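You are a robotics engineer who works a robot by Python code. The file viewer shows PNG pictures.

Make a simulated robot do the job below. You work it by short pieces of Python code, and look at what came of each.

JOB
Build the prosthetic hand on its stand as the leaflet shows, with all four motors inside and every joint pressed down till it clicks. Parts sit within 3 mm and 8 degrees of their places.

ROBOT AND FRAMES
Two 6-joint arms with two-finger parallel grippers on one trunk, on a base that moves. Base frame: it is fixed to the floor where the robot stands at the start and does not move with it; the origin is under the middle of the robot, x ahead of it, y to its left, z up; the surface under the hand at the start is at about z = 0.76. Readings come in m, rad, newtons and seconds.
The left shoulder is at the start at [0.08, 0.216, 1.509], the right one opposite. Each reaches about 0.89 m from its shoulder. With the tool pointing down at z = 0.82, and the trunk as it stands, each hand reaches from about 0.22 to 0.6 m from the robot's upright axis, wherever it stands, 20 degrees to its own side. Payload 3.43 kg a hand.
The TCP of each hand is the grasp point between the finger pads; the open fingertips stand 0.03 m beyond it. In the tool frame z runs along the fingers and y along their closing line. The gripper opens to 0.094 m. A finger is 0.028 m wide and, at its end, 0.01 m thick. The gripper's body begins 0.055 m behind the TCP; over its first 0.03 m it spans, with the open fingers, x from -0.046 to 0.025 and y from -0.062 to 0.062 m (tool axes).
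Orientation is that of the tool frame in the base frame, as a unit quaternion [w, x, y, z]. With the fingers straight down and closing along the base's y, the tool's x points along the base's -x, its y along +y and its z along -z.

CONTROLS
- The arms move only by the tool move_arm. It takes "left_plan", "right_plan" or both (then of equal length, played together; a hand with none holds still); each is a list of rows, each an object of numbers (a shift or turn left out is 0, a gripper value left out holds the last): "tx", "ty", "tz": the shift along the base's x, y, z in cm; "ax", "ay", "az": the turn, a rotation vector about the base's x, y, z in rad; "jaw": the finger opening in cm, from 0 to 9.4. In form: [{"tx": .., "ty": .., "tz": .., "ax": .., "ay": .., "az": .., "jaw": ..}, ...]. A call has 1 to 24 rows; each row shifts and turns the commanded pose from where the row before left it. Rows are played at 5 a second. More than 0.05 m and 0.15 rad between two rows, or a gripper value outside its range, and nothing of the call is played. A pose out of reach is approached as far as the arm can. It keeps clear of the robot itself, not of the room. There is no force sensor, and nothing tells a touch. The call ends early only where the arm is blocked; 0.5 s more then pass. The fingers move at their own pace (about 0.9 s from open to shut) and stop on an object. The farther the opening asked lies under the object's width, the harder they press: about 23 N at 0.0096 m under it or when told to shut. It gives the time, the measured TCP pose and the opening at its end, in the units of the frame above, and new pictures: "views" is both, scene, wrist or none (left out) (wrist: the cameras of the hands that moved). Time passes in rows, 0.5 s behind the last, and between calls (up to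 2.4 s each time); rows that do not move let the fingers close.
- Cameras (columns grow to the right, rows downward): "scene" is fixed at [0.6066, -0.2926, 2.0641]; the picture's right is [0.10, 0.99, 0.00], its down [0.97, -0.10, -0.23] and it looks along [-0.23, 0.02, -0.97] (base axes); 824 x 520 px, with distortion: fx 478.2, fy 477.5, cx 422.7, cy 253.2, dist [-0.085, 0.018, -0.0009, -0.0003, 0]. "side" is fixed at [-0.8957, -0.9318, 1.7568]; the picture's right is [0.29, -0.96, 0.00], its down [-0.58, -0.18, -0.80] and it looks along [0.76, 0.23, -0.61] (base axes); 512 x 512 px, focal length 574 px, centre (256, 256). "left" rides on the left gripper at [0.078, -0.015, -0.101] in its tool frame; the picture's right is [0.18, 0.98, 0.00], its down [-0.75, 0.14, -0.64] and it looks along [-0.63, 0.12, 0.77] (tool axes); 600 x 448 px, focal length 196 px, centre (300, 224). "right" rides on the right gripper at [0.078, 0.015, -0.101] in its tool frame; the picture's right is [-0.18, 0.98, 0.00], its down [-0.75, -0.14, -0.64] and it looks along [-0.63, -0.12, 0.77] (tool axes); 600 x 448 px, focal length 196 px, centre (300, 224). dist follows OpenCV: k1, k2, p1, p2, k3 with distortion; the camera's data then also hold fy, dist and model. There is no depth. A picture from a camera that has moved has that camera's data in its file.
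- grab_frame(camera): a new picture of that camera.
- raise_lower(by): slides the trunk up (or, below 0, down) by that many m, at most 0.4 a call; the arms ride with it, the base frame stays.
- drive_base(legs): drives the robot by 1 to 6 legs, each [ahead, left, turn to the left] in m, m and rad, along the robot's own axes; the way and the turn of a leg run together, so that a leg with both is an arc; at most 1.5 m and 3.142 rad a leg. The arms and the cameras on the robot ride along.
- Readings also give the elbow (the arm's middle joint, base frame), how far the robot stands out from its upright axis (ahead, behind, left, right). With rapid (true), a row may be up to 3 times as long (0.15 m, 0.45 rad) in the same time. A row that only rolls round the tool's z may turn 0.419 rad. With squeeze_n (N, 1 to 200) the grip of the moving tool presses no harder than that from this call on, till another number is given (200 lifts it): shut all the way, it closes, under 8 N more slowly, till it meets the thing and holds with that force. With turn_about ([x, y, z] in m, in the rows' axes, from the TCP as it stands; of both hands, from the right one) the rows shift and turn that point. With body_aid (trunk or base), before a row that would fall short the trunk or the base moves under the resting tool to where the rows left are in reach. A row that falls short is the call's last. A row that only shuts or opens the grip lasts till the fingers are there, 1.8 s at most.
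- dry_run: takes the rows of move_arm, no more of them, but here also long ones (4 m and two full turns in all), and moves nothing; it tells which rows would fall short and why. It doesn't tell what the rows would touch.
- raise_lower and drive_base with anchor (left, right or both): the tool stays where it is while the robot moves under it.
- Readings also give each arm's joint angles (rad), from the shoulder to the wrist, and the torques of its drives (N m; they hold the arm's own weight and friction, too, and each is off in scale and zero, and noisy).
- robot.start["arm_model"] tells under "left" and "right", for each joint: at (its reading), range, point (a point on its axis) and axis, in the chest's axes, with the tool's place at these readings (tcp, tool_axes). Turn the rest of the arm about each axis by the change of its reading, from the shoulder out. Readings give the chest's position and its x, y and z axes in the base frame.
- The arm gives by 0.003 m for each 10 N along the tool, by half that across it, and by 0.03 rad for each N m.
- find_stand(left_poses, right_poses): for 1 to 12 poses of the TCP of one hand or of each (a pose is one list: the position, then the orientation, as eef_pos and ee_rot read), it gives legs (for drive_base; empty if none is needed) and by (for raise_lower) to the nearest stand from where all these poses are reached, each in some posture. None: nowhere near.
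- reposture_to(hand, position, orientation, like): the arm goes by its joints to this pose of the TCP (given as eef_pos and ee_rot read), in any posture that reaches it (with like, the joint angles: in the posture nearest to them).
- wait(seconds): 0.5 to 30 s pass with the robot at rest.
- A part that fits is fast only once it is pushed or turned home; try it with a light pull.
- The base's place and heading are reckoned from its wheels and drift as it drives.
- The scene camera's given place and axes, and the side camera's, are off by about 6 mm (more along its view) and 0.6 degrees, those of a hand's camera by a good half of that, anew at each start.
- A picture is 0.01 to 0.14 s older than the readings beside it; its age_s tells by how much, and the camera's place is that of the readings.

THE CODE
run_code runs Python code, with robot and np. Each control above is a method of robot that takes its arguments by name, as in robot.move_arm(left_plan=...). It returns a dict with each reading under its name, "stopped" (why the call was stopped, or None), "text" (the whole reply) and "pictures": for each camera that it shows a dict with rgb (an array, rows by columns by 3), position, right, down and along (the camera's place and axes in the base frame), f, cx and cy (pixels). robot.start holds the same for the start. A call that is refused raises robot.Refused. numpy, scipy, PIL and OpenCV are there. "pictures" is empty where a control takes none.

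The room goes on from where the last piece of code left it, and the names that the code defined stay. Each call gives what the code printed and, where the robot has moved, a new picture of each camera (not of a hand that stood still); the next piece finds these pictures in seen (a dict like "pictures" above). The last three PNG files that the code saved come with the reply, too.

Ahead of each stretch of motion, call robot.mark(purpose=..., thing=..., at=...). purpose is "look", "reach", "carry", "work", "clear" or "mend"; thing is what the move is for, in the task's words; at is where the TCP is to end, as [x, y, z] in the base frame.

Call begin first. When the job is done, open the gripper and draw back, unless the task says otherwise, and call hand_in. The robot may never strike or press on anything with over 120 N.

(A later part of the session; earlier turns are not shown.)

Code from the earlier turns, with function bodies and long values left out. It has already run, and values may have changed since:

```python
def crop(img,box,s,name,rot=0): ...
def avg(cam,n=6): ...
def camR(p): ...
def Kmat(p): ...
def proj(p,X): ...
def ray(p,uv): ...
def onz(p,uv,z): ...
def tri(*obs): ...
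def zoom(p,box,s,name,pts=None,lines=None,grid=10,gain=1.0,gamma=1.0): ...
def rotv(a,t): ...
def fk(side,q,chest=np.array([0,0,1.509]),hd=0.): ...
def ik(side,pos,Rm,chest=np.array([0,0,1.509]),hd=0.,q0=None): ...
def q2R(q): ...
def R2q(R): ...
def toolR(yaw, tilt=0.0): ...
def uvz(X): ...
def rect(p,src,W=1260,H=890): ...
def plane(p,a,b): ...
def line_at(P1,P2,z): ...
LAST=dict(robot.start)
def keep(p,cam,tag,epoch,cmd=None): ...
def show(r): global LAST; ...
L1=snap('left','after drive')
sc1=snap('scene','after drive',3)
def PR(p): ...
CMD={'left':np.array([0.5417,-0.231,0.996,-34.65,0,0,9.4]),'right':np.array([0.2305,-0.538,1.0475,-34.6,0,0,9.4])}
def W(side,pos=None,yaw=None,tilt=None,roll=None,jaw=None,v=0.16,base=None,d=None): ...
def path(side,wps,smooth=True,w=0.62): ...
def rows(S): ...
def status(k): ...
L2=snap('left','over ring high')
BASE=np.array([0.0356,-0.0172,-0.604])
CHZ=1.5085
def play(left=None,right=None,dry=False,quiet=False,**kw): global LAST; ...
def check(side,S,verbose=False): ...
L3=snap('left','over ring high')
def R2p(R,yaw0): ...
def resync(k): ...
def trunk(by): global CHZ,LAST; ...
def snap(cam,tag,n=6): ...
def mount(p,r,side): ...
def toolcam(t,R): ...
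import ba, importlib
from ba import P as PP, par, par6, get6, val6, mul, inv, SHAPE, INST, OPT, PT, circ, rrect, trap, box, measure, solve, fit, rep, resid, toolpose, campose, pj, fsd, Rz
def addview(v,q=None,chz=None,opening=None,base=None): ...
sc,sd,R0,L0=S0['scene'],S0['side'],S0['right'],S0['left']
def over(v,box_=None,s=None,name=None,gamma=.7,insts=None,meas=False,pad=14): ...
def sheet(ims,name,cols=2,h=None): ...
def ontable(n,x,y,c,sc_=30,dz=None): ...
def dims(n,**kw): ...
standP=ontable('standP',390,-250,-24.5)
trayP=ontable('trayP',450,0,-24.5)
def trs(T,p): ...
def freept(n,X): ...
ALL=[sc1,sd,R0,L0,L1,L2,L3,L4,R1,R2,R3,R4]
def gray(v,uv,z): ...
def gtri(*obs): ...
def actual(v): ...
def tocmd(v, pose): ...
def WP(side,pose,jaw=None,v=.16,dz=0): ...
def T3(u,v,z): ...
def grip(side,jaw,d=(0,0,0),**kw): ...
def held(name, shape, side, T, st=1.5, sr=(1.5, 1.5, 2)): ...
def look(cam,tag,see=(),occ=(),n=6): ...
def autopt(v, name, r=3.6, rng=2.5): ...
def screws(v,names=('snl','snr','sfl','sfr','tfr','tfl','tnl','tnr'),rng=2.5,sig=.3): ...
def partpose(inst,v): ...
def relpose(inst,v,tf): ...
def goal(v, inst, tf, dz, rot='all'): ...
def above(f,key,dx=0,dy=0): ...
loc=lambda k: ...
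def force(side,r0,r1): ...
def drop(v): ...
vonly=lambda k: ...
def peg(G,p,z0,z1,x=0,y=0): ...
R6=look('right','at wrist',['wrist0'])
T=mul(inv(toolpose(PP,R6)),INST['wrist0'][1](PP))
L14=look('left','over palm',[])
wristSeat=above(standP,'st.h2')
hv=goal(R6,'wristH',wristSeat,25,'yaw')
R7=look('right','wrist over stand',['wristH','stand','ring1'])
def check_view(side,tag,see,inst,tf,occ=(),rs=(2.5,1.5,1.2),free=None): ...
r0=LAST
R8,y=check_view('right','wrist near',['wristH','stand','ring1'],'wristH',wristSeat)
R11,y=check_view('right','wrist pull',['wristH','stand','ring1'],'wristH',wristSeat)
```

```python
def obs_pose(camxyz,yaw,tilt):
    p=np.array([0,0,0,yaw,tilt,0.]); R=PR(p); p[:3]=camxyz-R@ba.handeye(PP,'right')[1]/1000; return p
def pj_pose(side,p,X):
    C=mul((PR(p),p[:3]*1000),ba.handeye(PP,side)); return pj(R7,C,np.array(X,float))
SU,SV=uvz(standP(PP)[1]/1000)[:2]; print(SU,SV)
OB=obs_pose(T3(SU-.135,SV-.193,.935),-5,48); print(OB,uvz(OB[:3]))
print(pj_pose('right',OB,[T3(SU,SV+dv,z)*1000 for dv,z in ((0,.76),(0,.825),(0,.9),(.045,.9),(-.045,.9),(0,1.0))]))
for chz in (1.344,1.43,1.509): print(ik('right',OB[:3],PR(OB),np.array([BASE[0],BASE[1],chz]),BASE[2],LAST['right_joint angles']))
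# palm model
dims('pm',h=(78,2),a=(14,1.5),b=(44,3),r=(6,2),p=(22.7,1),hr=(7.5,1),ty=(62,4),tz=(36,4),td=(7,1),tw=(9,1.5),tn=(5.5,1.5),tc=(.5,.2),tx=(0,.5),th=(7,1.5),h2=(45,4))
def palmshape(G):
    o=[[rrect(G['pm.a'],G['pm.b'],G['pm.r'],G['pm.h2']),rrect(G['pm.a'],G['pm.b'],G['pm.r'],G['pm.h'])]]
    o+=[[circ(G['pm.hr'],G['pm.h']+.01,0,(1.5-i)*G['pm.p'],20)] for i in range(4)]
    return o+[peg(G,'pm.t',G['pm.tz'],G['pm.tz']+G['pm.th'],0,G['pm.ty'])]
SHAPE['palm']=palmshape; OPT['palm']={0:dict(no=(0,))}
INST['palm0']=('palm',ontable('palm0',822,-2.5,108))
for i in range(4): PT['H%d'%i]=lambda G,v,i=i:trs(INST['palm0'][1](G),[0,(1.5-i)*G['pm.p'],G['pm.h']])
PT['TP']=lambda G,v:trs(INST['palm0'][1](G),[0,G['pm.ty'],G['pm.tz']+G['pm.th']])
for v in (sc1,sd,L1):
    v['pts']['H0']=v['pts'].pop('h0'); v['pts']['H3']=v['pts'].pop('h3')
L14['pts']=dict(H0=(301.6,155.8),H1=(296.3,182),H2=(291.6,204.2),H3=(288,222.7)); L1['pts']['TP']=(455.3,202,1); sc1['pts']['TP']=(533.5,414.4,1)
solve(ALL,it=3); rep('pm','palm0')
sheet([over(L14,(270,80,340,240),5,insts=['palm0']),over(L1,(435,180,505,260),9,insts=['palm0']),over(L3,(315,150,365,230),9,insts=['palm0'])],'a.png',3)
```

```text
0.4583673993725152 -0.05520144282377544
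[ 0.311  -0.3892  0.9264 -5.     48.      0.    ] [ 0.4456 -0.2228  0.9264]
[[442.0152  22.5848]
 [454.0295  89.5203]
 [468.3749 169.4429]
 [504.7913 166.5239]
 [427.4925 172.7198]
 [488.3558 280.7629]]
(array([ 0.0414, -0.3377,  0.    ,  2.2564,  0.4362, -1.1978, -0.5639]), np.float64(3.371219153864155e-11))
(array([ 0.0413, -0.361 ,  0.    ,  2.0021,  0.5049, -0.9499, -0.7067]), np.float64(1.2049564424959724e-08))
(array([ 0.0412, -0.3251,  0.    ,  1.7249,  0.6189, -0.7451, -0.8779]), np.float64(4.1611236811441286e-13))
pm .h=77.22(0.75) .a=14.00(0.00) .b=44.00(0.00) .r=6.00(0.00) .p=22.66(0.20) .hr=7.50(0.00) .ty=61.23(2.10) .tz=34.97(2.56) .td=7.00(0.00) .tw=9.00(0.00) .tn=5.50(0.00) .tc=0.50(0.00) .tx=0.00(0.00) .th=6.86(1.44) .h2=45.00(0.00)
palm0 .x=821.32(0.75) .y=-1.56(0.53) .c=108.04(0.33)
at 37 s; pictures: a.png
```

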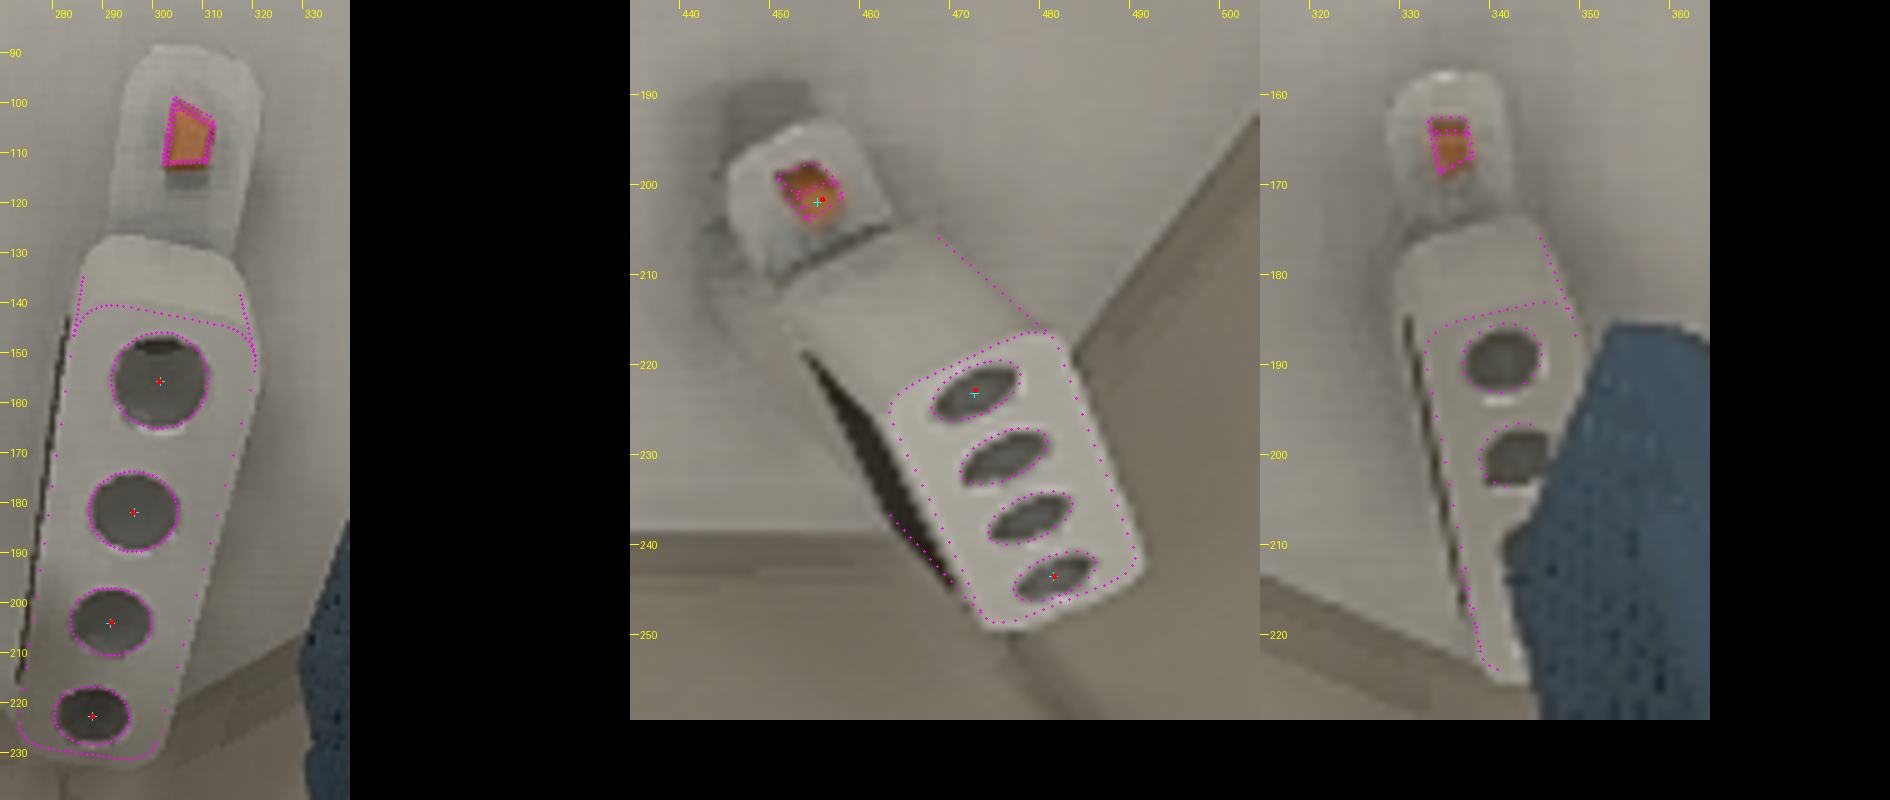

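```python
for v in (L1,L2,L3,L14): v['see'].append('palm0')
dims('pm',a=(15.5,1.5),b=(46,3),hr=(7.2,1),r=(7,2))
fit(ALL,rs=(2,1.5,1.2)); rep('pm','palm0','heleft'); resid([L14,L1,L2])
robot.mark(purpose='clear',thing='wrist piece',at=list(OB[:3]))
grip('right',6.8,quiet=True)
SR=path('right',[W('right',d=[0,0,.04],v=.1),W('right',T3(.452,-.13,.895),yaw=-16,tilt=20,jaw=6,v=.15),WP('right',OB,5.0,.15)])
gL=tocmd(L14,[PP['palm0.x']/1000,PP['palm0.y']/1000,(PP['tab.z']+PP['pm.h']+8)/1000,PP['palm0.c']-90,0,0]); print(gL)
SL=path('left',[WP('left',gL,5.2,.04,dz=.028),WP('left',gL,5.0,.04)])
robot.mark(purpose='reach',thing='palm',at=list(gL[:3]))
play(SL,SR)
INST['wrist1']=('wrist',lambda G,v=None:mul(wristSeat(G),get6(G,'wrist1'))); par6('wrist1',(1.5,1.5,1.5),(.7,.7,1.5))
R12=look('right','observer: wrist on',['stand','ring1','wrist1']); screws(R12,rng=4); fit([R12],free=lambda k:k[0]=='v' or k.startswith('wrist1'),rs=(3,2,1.2))
L15=look('left','at palm',['palm0']); fit([L15],free=vonly,rs=(3,2,1.2)); fit(ALL,rs=(1.2,)); resid([R12,L15]); rep('wrist1','pm','palm0')
T=mul(inv(toolpose(PP,L15)),INST['palm0'][1](PP)); print('palm in tool',T[1],T[0])
sheet([over(R12,s=6),over(L15,(250,95,350,260),4.5)],'a.png')
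```

```text
pm .h=77.35(0.51) .a=15.12(0.11) .b=45.50(0.25) .r=7.90(0.48) .p=22.57(0.12) .hr=7.17(0.07) .ty=61.45(0.37) .tz=34.64(0.87) .td=7.48(0.22) .tw=10.04(0.44) .tn=5.57(0.47) .tc=0.13(0.12) .tx=-0.02(0.16) .th=7.17(0.74) .h2=44.99(4.00)
palm0 .x=821.63(0.64) .y=-1.44(0.43) .c=108.25(0.15)
heleft .x=-1.93(0.37) .y=1.83(0.21) .z=1.55(0.56) .a=-0.02(0.06) .b=-0.09(0.07) .c=-0.24(0.07)
25 left over palm [ 0.96 -0.43  0.27 -0.04 -0.04  0.05] palm0 0.27/261 pts 0.37
4 left after drive [-0.15  0.64 -0.92 -0.   -0.03  0.01] stand 0.32/210 ring0 0.19/149 palm0 0.25/159 pts 0.60
7 left over ring high [-0.31  0.21 -0.45 -0.03  0.05 -0.01] ring0 0.20/139 palm0 0.19/93 pts 0.45
[ 0.823  -0.0023  0.8447 18.0343  0.0247  0.1304]
left t 40.6 cmd [ 0.823  -0.0023  0.8447 18.0343  0.0247  0.1304  5.    ] err mm [-0.2  1.7  0.4] rot [ 0.001 -0.003  0.003] open 0.0505 
   q [0.41, 0.878, 0.0, 0.517, -0.002, -1.393, 0.511] tq [0.53, 18.4, -0.11, 5.61, -0.06, 0.04, 0.14] chest z 1.3453
right t 40.6 cmd [ 0.311  -0.3892  0.9264 -5.     48.      0.      5.    ] err mm [-0.2  0.3 -3.6] rot [0.003 0.005 0.003] open 0.05 
   q [0.047, -0.337, 0.0, 2.251, 0.44, -1.203, -0.571] tq [-0.89, 3.16, 0.88, 7.99, 0.35, 0.83, 0.1] chest z 1.3453
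31 right observer: wrist on [-0.7  -0.02 -0.1  -0.17 -0.02  0.12] stand 0.29/151 ring1 0.32/76 wrist1 0.31/219 pts 0.52
32 left at palm [ 0.5   0.12  0.6  -0.    0.02  0.01] palm0 0.25/309
wrist1 .x=-1.13(0.43) .y=-1.13(0.61) .z=0.12(0.48) .a=-0.53(0.28) .b=0.35(0.28) .c=-0.21(0.91)
pm .h=77.43(0.48) .a=15.10(0.09) .b=45.31(0.21) .r=7.88(0.30) .p=22.53(0.10) .hr=7.21(0.05) .ty=61.20(0.32) .tz=34.89(0.86) .td=7.58(0.14) .tw=9.87(0.26) .tn=5.02(0.24) .tc=-0.00(0.07) .tx=-0.01(0.12) .th=6.50(0.75) .h2=45.00(4.00)
palm0 .x=821.08(0.56) .y=-1.59(0.38) .c=108.19(0.12)
palm in tool [ 1.079   0.4609 85.574 ] [[ 0.0006  1.     -0.0025]
 [ 1.     -0.0006  0.0007]
 [ 0.0007 -0.0025 -1.    ]]
at 41 s; pictures: scene, right, left, side, a.png
```

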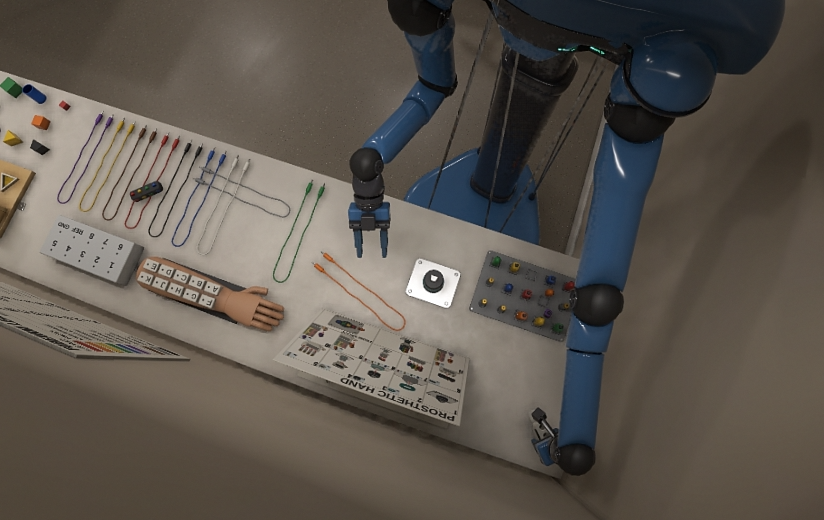

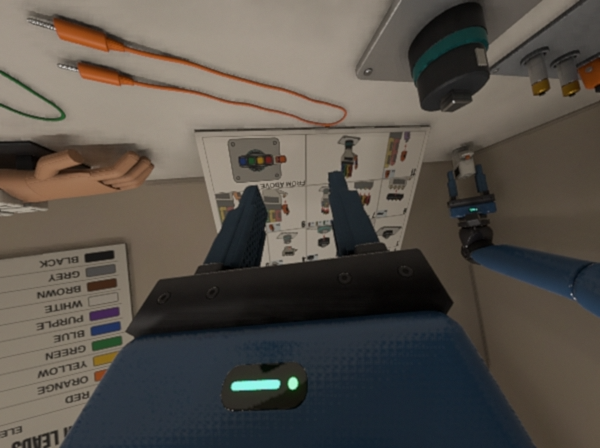

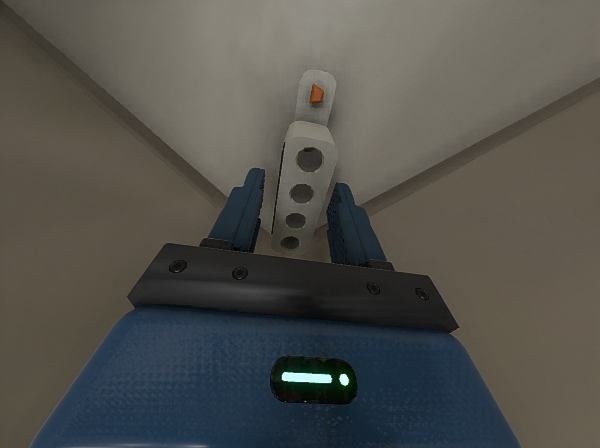

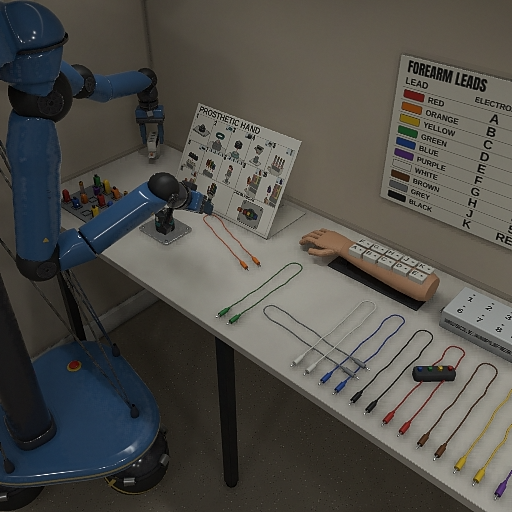

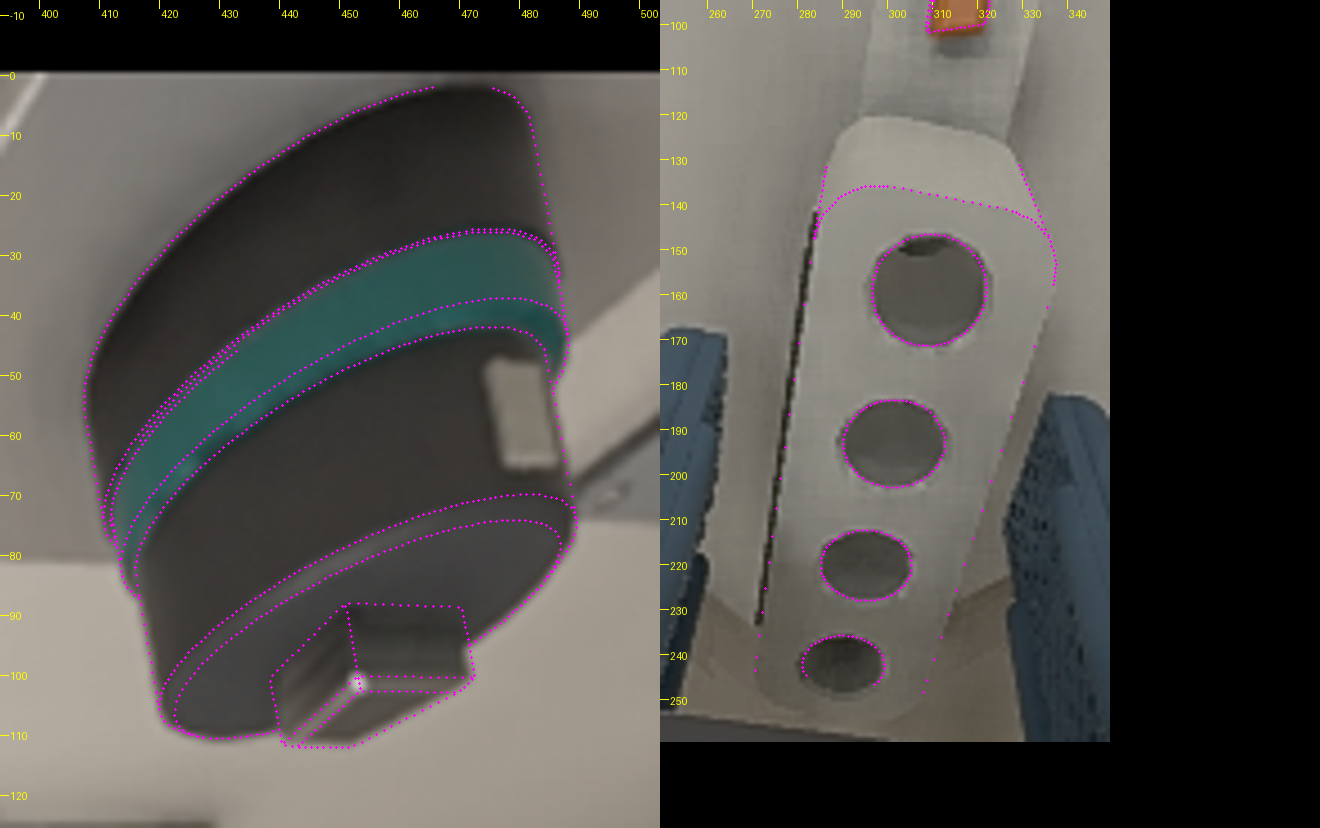

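```python
grip('left',0); assert .026<LAST['left_opening']<.034
held('palmH','palm','left',(T[0],T[1]*[1,0,1]),st=(.7,.7,.7),sr=(.7,.7,1))
robot.mark(purpose='carry',thing='palm',at=[0.3925,-0.2425,0.911])
r=robot.raise_lower(by=0.164,anchor='right'); LAST=r; CHZ+=.164; CMD['left'][2]+=.164; print(r['stopped'],r['trunk travel left (down, up)']); status('left'); status('right')
print([k for k in r if k not in robot.start])
```

```text
left t 41.6 cmd [ 0.823  -0.0023  0.8447 18.0343  0.0247  0.1304  0.    ] err mm [0.  1.6 0.7] rot [ 0.003 -0.003  0.003] open 0.03 
   q [0.41, 0.885, 0.0, 0.504, -0.002, -1.389, 0.511] tq [0.54, 18.36, -0.13, 5.73, -0.04, 0.25, 0.13] chest z 1.3453
None [-0.839, 0.001]
left t 44.8 cmd [ 0.823  -0.0023  1.0087 18.0343  0.0247  0.1304  0.    ] err mm [-0.5  1.1 -0.6] rot [ 0.003 -0.003  0.003] open 0.03 
   q [0.41, 0.88, 0.0, 0.517, -0.002, -1.396, 0.511] tq [0.59, 19.92, -0.14, 6.14, -0.02, -0.07, 0.12] chest z 1.5074
right t 44.8 cmd [ 0.311  -0.3892  0.9264 -5.     48.      0.      5.    ] err mm [ 0.2  0.1 -4.1] rot [0.004 0.005 0.001] open 0.05 
   q [0.045, -0.323, 0.0, 1.724, 0.614, -0.756, -0.876] tq [-0.51, 2.69, 0.68, 7.72, 0.34, 0.5, 0.06] chest z 1.5074
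[]
at 45 s; pictures: scene, left, side
```

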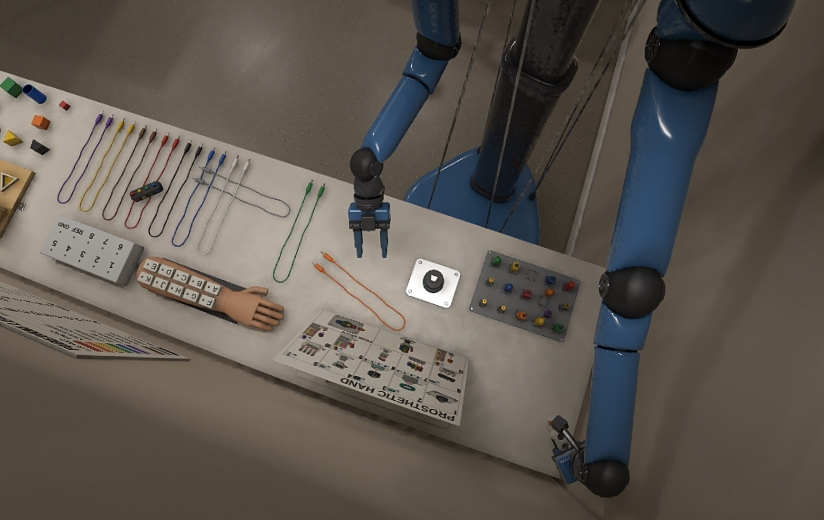

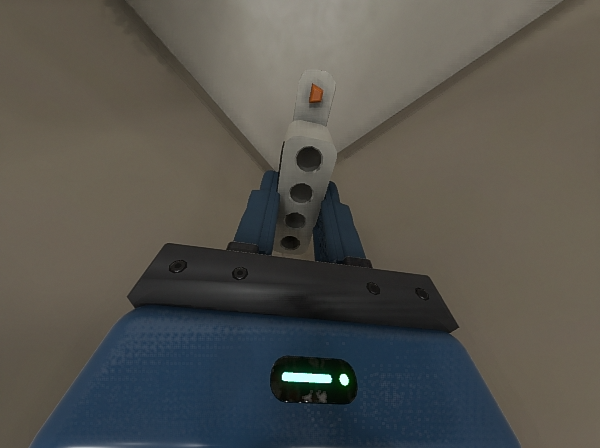

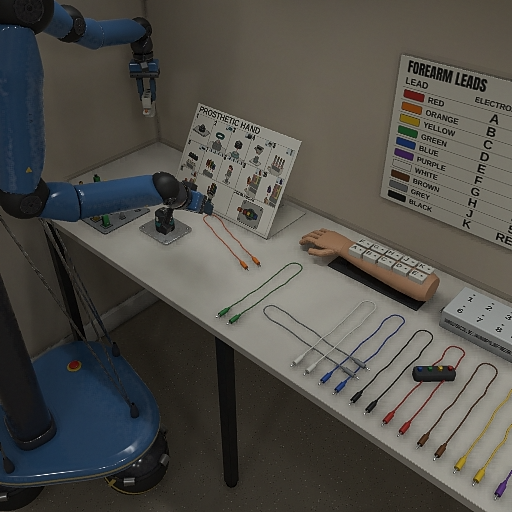

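```python
palmSeat=above(lambda G:INST['wrist1'][1](G),'wr.h')
hv=goal(L15,'palmH',palmSeat,26,'yaw'); hv[3]=(hv[3]+180)%360-180; print(hv)
play(left=path('left',[W('left',T3(.57,.23,.99),yaw=-40,v=.2),W('left',T3(.475,0.0,.955),yaw=-102,v=.2),WP('left',hv,v=.12,dz=.006),WP('left',hv,v=.04)]))
def pair(tag,seeL,seeR,free=None,occL=(),occR=(),rs=(3,2,1.2)):
    a=look('left',tag,seeL,occL); b=look('right',tag,seeR,occR); b['mate']=a; a['mate']=b
    for v in (a,b): screws(v,rng=3.5)
    fit([a,b],free=free or loc,rs=rs)
    for v in (a,b): v['pts']={}; screws(v,rng=1.8)
    fit([a,b],free=free or loc,rs=(1.2,)); resid([a,b]); return a,b
_gt=ba.gripper_tris
def gt(v):
    T=_gt(v)
    return np.concatenate([T,_gt(v['mate'])]) if 'mate' in v else T
ba.gripper_tris=gt
L16,R13=pair('palm over wrist',['palmH','stand','ring1','wrist1'],['palmH','stand','ring1','wrist1'])
fit(ALL,rs=(1.2,)); rep('wrist1','palmH','pm'); relpose('palmH',L16,palmSeat)
sheet([over(L16,(225,60,375,265),4),over(R13,(390,60,560,265),4)],'a.png')
```

```text
[   0.3919   -0.2439    0.937  -114.8297    0.0247    0.1304]
left t 49.6 cmd [   0.3919   -0.2439    0.937  -114.8297    0.0247    0.1304    0.    ] err mm [-0.7 -0.7 -2. ] rot [ 0.003 -0.    -0.001] open 0.03 
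   q [-0.532, 0.112, 0.0, 1.543, 0.0, -1.658, -0.869] tq [0.96, 9.02, -0.09, 6.39, 0.01, -0.1, 0.11] chest z 1.5074
33 left palm over wrist [-0.03  0.79 -0.16 -0.04  0.11  0.04] palmH 0.29/296 stand 0.38/39 ring1 0.43/44 wrist1 0.52/55 pts 0.67
34 right palm over wrist [-0.35 -0.14 -1.79 -0.01  0.15  0.17] palmH 0.29/111 stand 0.33/140 ring1 0.32/84 wrist1 0.33/195 pts 1.54
wrist1 .x=-0.77(0.18) .y=-0.56(0.23) .z=-0.40(0.36) .a=-0.53(0.21) .b=0.29(0.21) .c=-0.01(0.71)
palmH .x=0.02(0.32) .y=-0.44(0.27) .z=-0.15(0.46) .a=-0.16(0.14) .b=0.16(0.19) .c=-0.19(0.14)
pm .h=77.50(0.38) .a=15.13(0.07) .b=45.38(0.13) .r=7.88(0.22) .p=22.49(0.07) .hr=7.15(0.03) .ty=61.24(0.19) .tz=35.24(0.61) .td=7.57(0.15) .tw=9.75(0.22) .tn=5.04(0.22) .tc=-0.05(0.06) .tx=0.09(0.11) .th=5.37(0.48) .h2=44.99(4.00)
rel palmH pos [-1.53 -0.96 26.1 ] rot [ 0.54  0.09 -0.52] sd [0.32 0.33 0.4  0.25 0.29 0.72]
at 50 s; pictures: scene, left, side, a.png
```

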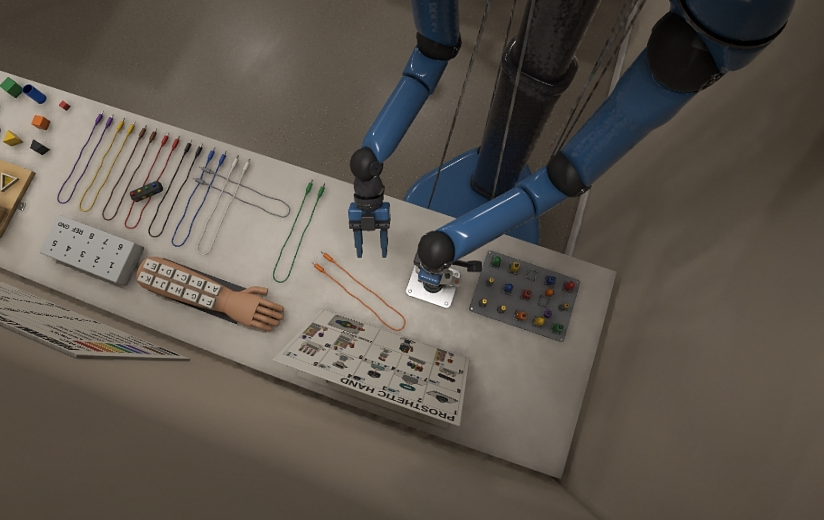

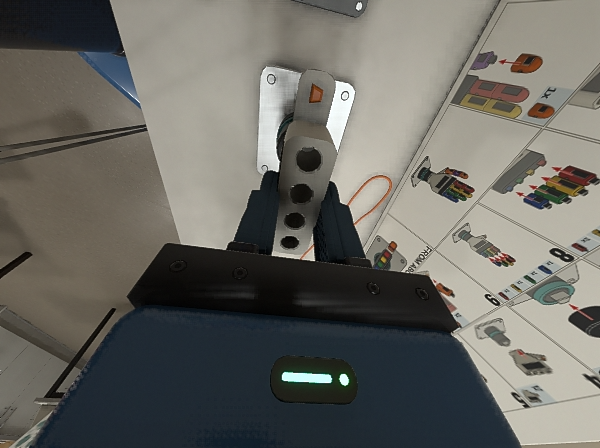

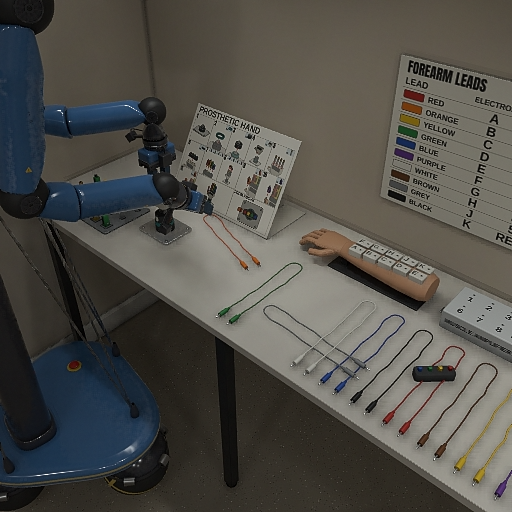

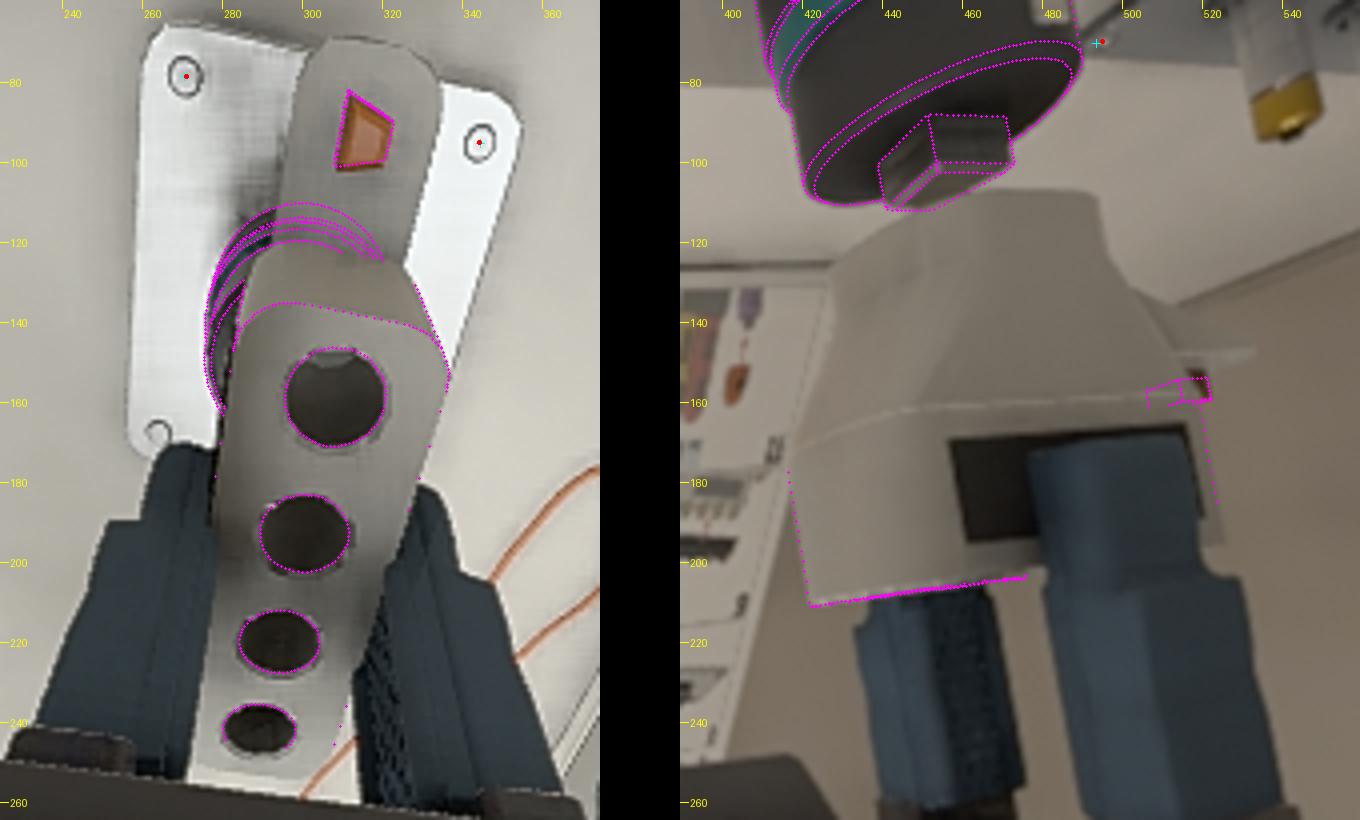

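```python
dims('pm',h2=(38,3),a0=(21,4),b0=(24,4),r0=(12,5),py=(32,3),pz0=(43,3),pz1=(68,3),pt=(.5,.4),tz=(35,2),th=(6.5,1),tc=(.3,.2),la=(12,2),lb=(75,3),lr=(7,2))
def palmshape(G):
    a=G['pm.a']; x=-a-G['pm.pt']
    o=[[rrect(a,G['pm.b'],G['pm.r'],G['pm.h2']),rrect(a,G['pm.b'],G['pm.r'],G['pm.h'])]]
    o+=[[circ(G['pm.hr'],G['pm.h']+.01,0,(1.5-i)*G['pm.p'],20)] for i in range(4)]
    o+=[peg(G,'pm.t',G['pm.tz'],G['pm.tz']+G['pm.th'],0,G['pm.ty'])]
    o+=[[np.array([[x,-G['pm.py'],G['pm.pz0']],[x,-G['pm.py'],G['pm.pz1']],[x,G['pm.py'],G['pm.pz1']],[x,G['pm.py'],G['pm.pz0']]])]]
    o+=[[rrect(22,25,12,0),rrect(a,G['pm.b'],G['pm.r'],G['pm.h2']-.01)]]
    o+=[[rrect(12.5,12,6,12,0,34),rrect(12.5,21,7,G['pm.tz']-.01,0,55)]]
    return o
SHAPE['palm']=palmshape; OPT['palm']={0:dict(no=(0,)),7:dict(skip=1),8:dict(skip=1)}
par6('ep102',2,.3)
for v in (R12,R13):
    v['epoch']=102; par6('v%d'%v['id'],.4,.08); v['pts']={k:p for k,p in v['pts'].items() if k[0]=='s'}
OBSEP=102
def pair(tag,seeL,seeR,free=None,occL=(),occR=(),rs=(3,2,1.2)):
    a=look('left',tag,seeL,occL); b=look('right',tag,seeR,occR); b['mate']=a; a['mate']=b
    b['epoch']=OBSEP; par6('v%d'%b['id'],.4,.08); sn=('snl','snr','sfl','sfr')
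    screws(a,rng=3.5)
    fit([a,b],free=free or loc,rs=rs)
    a['pts']={}; screws(a,rng=1.8); screws(b,sn,rng=1.8,sig=.6)
    fit([a,b],free=free or loc,rs=(1.2,)); resid([a,b]); return a,b
for v in ALL: measure(v,1.2)
fit([R13],free=lambda k:k in('pm.py','pm.pz0','pm.pz1'),rs=(6,4,2))
fit(ALL,rs=(1.5,1.2,1.2)); resid([L16,R13]); rep('wrist1','palmH','pm','ep102'); relpose('palmH',L16,palmSeat)
sheet([over(L16,(245,60,365,265),3.6),over(R13,(390,60,560,230),4.2)],'a.png')
```

```text
33 left palm over wrist [-0.14  0.76 -0.44 -0.06  0.04  0.03] palmH 0.23/303 stand 0.30/29 ring1 0.34/34 wrist1 0.24/21 pts 0.56
34 right palm over wrist [-0.03  0.06 -0.74  0.01  0.05 -0.01] palmH 0.22/134 stand 0.30/142 ring1 0.29/83 wrist1 0.30/192 pts 1.25
wrist1 .x=-0.68(0.26) .y=-0.43(0.37) .z=-0.50(0.40) .a=-0.46(0.23) .b=0.17(0.22) .c=0.13(0.73)
palmH .x=-0.07(0.33) .y=-0.41(0.26) .z=0.06(0.47) .a=-0.10(0.14) .b=0.16(0.18) .c=-0.19(0.13)
pm .h=77.41(0.38) .a=15.07(0.07) .b=45.34(0.14) .r=7.87(0.22) .p=22.43(0.07) .hr=7.12(0.03) .ty=61.17(0.20) .tz=34.89(0.70) .td=7.50(0.15) .tw=9.62(0.22) .tn=5.03(0.21) .tc=-0.09(0.06) .tx=0.07(0.11) .th=5.66(0.60) .h2=38.00(3.00) .a0=21.00(0.00) .b0=24.00(0.00) .r0=12.00(0.00) .py=32.24(0.46) .pz0=42.83(0.44) .pz1=70.01(0.48) .pt=-0.24(0.18) .la=12.00(0.00) .lb=75.00(0.00) .lr=7.00(0.00)
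ep102 .x=0.05(1.53) .y=-0.43(1.46) .z=-2.24(0.89) .a=-0.02(0.11) .b=-0.18(0.11) .c=0.11(0.18)
rel palmH pos [-1.58 -0.97 26.19] rot [ 0.55  0.17 -0.67] sd [0.37 0.44 0.41 0.26 0.29 0.73]
at 50 s; pictures: a.png
```

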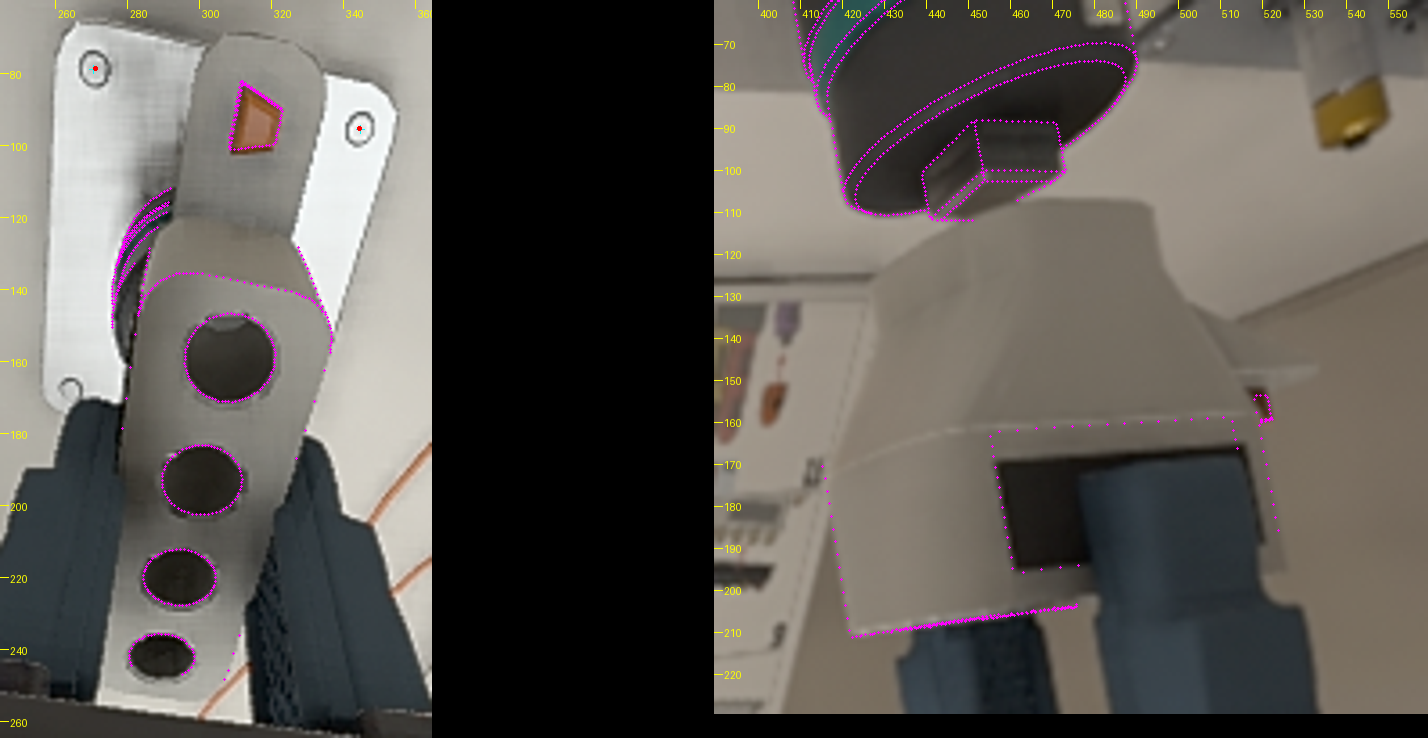

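```python
dims('pm',pz0=(48,2),h2=(42.5,1),pt=(.3,.2),tc=(.1,.05)); par6('wrist1',(.5,.5,.4),(.15,.15,.4))
fit(ALL,rs=(1.5,1.2)); rep('wrist1'); relpose('palmH',L16,palmSeat)
play(left=path('left',[WP('left',goal(L16,'palmH',palmSeat,14.5),v=.025)])); r0=LAST
SEE=['palmH','stand','ring1','wrist1']
L17,R14=pair('palm near',SEE,SEE,rs=(2.5,1.5)); y=relpose('palmH',L17,palmSeat)
if np.hypot(*y[:2])<1.3:
    robot.mark(purpose='work',thing='palm: press onto the wrist',at=[0.3925,-0.2425,0.910])
    play(left=path('left',[WP('left',goal(L17,'palmH',palmSeat,12),v=.015),WP('left',goal(L17,'palmH',palmSeat,0),v=.015)])); force('left',r0,LAST)
    L18,R15=pair('palm on',SEE,SEE,rs=(2.5,1.5),free=vonly); y=relpose('palmH',L18,palmSeat)
    over(R15,(390,40,560,200),4.2,'a.png')
```

```text
wrist1 .x=-0.47(0.19) .y=-0.10(0.27) .z=-0.29(0.28) .a=-0.11(0.13) .b=0.02(0.12) .c=0.03(0.36)
rel palmH pos [-1.67 -0.86 26.47] rot [ 0.26  0.34 -0.55] sd [0.33 0.37 0.4  0.19 0.23 0.39]
left t 50.7 cmd [   0.3935   -0.2433    0.925  -114.276     0.2861   -0.2123    0.    ] err mm [0.7 0.9 0.2] rot [ 0.001  0.005 -0.001] open 0.03 
   q [-0.522, 0.108, 0.0, 1.511, 0.005, -1.616, -0.869] tq [0.13, 9.23, -0.18, 5.91, -0.15, 0.1, 0.17] chest z 1.5074
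35 left palm near [ 0.18 -0.09  0.45 -0.08 -0.04  0.  ] palmH 0.23/312 stand 0.37/33 ring1 0.29/38 wrist1 0.27/43 pts 0.48
36 right palm near [ 0.02  0.1  -0.65 -0.03  0.04  0.  ] palmH 0.37/109 stand 0.29/142 ring1 0.32/82 wrist1 0.31/124 pts 1.34
rel palmH pos [ 0.79  0.55 15.48] rot [-0.19 -0.06  0.07] sd [0.22 0.19 0.15 0.12 0.17 0.12]
left t 52.3 cmd [   0.3925   -0.2438    0.9095 -114.3452    0.0915   -0.1523    0.    ] err mm [0.6 1.2 1.7] rot [ 0.001  0.003 -0.003] open 0.03 
   q [-0.527, 0.115, 0.0, 1.459, 0.002, -1.574, -0.866] tq [0.75, 8.55, -0.17, 4.64, 0.28, 0.41, 0.09] chest z 1.5071
force by hand N [-0.6 -2.1 -4.8] fk-cmd mm [-0.5  0.3  1.5] dtq [ 0.62 -0.68 -1.27  0.43  0.31 -0.08]
37 left palm on [ 0.16  0.42 -0.16  0.09 -0.11 -0.02] palmH 0.23/310 stand 0.41/34 ring1 0.32/35 wrist1 0.46/35 pts 0.16
38 right palm on [-0.26  0.17 -0.13 -0.05  0.06  0.04] palmH 0.39/120 stand 0.31/145 ring1 0.32/85 wrist1 0.36/73 pts 1.47
rel palmH pos [0.08 0.26 1.09] rot [ 0.24 -0.03 -0.06] sd [0.1  0.13 0.17 0.09 0.08 0.09]
at 52 s; pictures: scene, left, side, a.png
```

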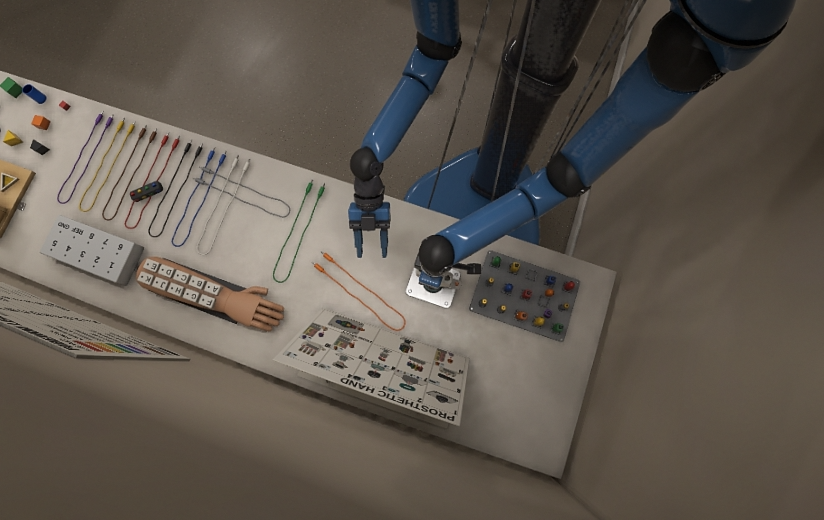

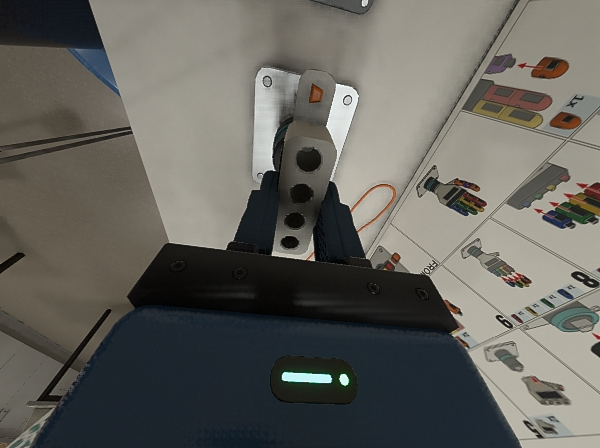

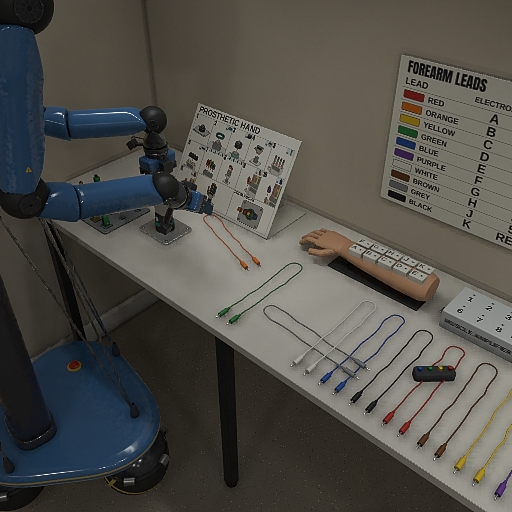

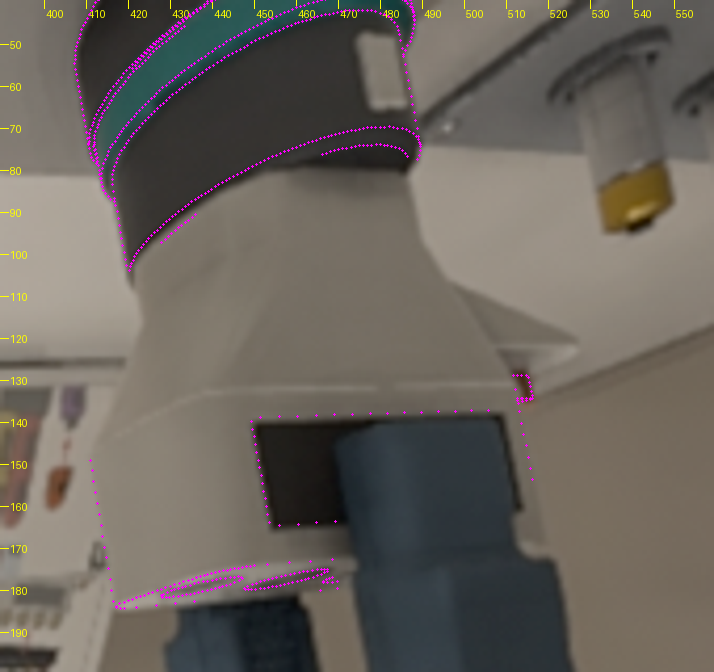

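```python
play(left=path('left',[W('left',d=[0,0,-.004],v=.012)])); force('left',r0,LAST)
L19,R16=pair('palm pressed',SEE,SEE,rs=(2.5,1.5),free=vonly); y=relpose('palmH',L19,palmSeat)
robot.mark(purpose='work',thing='palm: light pull test',at=[0.3925,-0.2425,0.912])
play(left=path('left',[W('left',d=[0,0,.0078],v=.02)])); force('left',r0,LAST)
L20,R17=pair('palm pull',SEE,SEE,rs=(2.5,1.5),free=vonly); y=relpose('palmH',L20,palmSeat)
```

```text
left t 53.0 cmd [   0.3925   -0.2438    0.9055 -114.3452    0.0915   -0.1523    0.    ] err mm [0.5 1.2 5.7] rot [0.003 0.002 0.   ] open 0.03 
   q [-0.527, 0.117, 0.0, 1.456, 0.0, -1.574, -0.866] tq [-0.31, 5.71, -0.14, 2.21, 0.78, 0.68, 0.16] chest z 1.5084
force by hand N [ -2.3  -4.3 -13.6] fk-cmd mm [0.1 0.  5.3] dtq [-0.44 -3.52 -3.7   0.93  0.58 -0.01]
39 left palm pressed [-0.21  0.58  0.42  0.03  0.05  0.02] palmH 0.23/310 stand 0.41/34 ring1 0.34/35 wrist1 0.46/37 pts 0.18
40 right palm pressed [-0.09  0.2   0.45  0.   -0.06  0.03] palmH 0.41/112 stand 0.30/148 ring1 0.31/82 wrist1 0.38/78 pts 1.09
rel palmH pos [0.16 0.28 1.51] rot [ 0.24  0.06 -0.02] sd [0.1  0.13 0.16 0.08 0.08 0.09]
left t 53.8 cmd [   0.3925   -0.2438    0.9133 -114.3452    0.0915   -0.1523    0.    ] err mm [ 0.4  1.3 -2.1] rot [0.001 0.001 0.   ] open 0.03 
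   q [-0.527, 0.112, 0.0, 1.466, 0.0, -1.576, -0.866] tq [-0.54, 9.87, -0.04, 7.06, 0.6, -0.28, 0.19] chest z 1.5066
force by hand N [-3.8  0.3  4.8] fk-cmd mm [-0.3  0.9 -1.3] dtq [-0.67  0.64  1.15  0.75 -0.38  0.02]
41 left palm pull [-0.22 -0.06 -0.91  0.08 -0.08 -0.01] palmH 0.23/310 stand 0.43/35 ring1 0.31/35 wrist1 0.40/35 pts 0.25
42 right palm pull [-0.39 -0.53 -0.05 -0.15  0.06  0.02] palmH 0.39/127 stand 0.30/144 ring1 0.30/82 wrist1 0.42/87 pts 0.81
rel palmH pos [0.01 0.3  1.38] rot [ 0.22 -0.17 -0.04] sd [0.1  0.13 0.16 0.09 0.08 0.09]
at 54 s; pictures: scene, side
```

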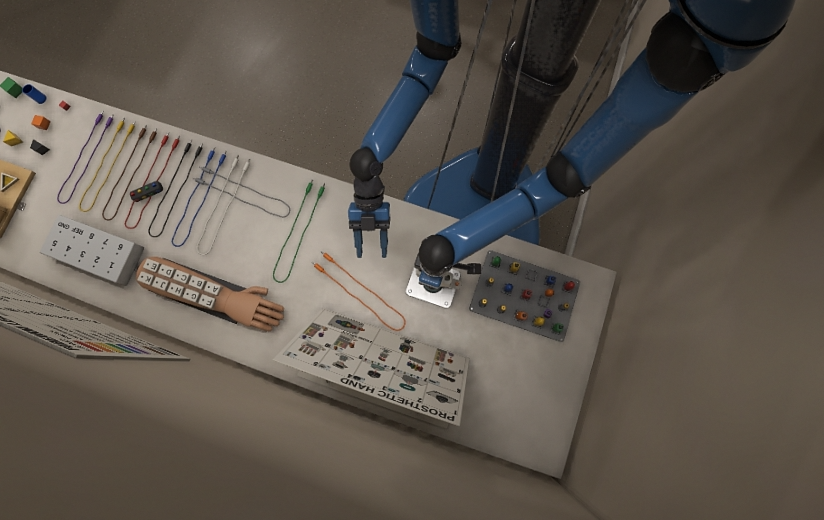

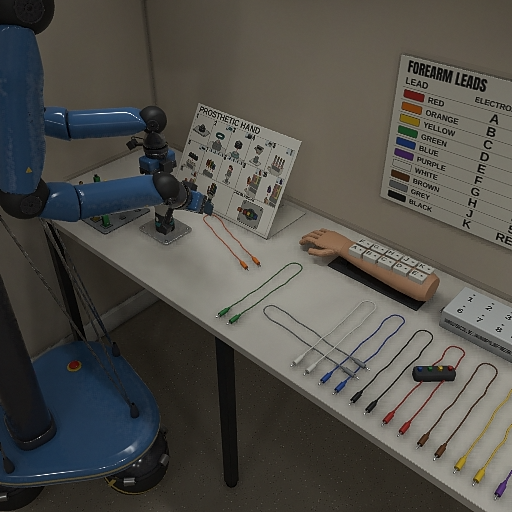

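```python
play(left=path('left',[W('left',d=[0,0,.0017],v=.02)])); force('left',r0,LAST)
L21,R18=pair('palm pull',SEE,SEE,rs=(2.5,1.5),free=vonly); y=relpose('palmH',L21,palmSeat)
# tray: nests on a 3 x 5 grid
Tt=trayP(PP)
for n in 'mA mB mC mD'.split(): print(n,trs(inv(Tt),PT[n](PP,None)))
for nm,uv,z in [('Gt',(496.3,258.5),38),('Yp',(516.3,264.8),48),('Bp',(552.2,277.6),38),('Rt',(571,283.5),38),('Bt',(508.5,286),32),('Rp',(528.2,292.3),44),('Ob',(523.8,315),42),('Yt',(540.8,320),42),('Gp',(560.3,326.3),44),('Pu',(548.3,312.3),32),('Ot',(549.7,292),30)]:
    print(nm,trs(inv(Tt),gray(sc1,uv,PP['tab.z']+z)).round(1))
```

```text
left t 54.2 cmd [   0.3925   -0.2438    0.915  -114.3452    0.0915   -0.1523    0.    ] err mm [ 0.7  1.3 -3.8] rot [-0.001  0.004  0.   ] open 0.03 
   q [-0.525, 0.112, 0.0, 1.466, 0.002, -1.576, -0.866] tq [0.54, 11.77, -0.07, 8.83, -0.33, -0.38, 0.14] chest z 1.5066
force by hand N [-0.2  2.6 10.7] fk-cmd mm [-0.   1.1 -3. ] dtq [ 0.41  2.54  2.92 -0.18 -0.48 -0.03]
43 left palm pull [-0.37 -0.04 -0.89  0.02 -0.07 -0.03] palmH 0.23/315 stand 0.42/35 ring1 0.30/35 wrist1 0.39/36 pts 0.28
44 right palm pull [-0.59 -0.3  -0.78 -0.14  0.14  0.05] palmH 0.37/121 stand 0.29/140 ring1 0.30/84 wrist1 0.40/84 pts 1.50
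rel palmH pos [0.02 0.33 1.4 ] rot [ 0.08 -0.11  0.05] sd [0.1  0.13 0.16 0.09 0.08 0.09]
mA [   0.1108 -105.8353   54.0314]
mB [  60.1846 -105.4208   53.1653]
mC [ 60.1225 -53.2803  53.4325]
mD [  0.167  105.2239  53.1336]
Gt [ -63.5 -107.2   38. ]
Yp [-62.  -51.7  48. ]
Bp [-62.6  52.3  38. ]
Rt [-63.7 105.4  38. ]
Bt [ -3.1 -53.   32. ]
Rp [-1.5  0.6 44. ]
Ob [60.2  7.  42. ]
Yt [58.3 53.7 42. ]
Gp [ 57.9 107.2  44. ]
Pu [30.3 69.2 32. ]
Ot [-24.3  58.2  30. ]
at 54 s; pictures: scene, side
```

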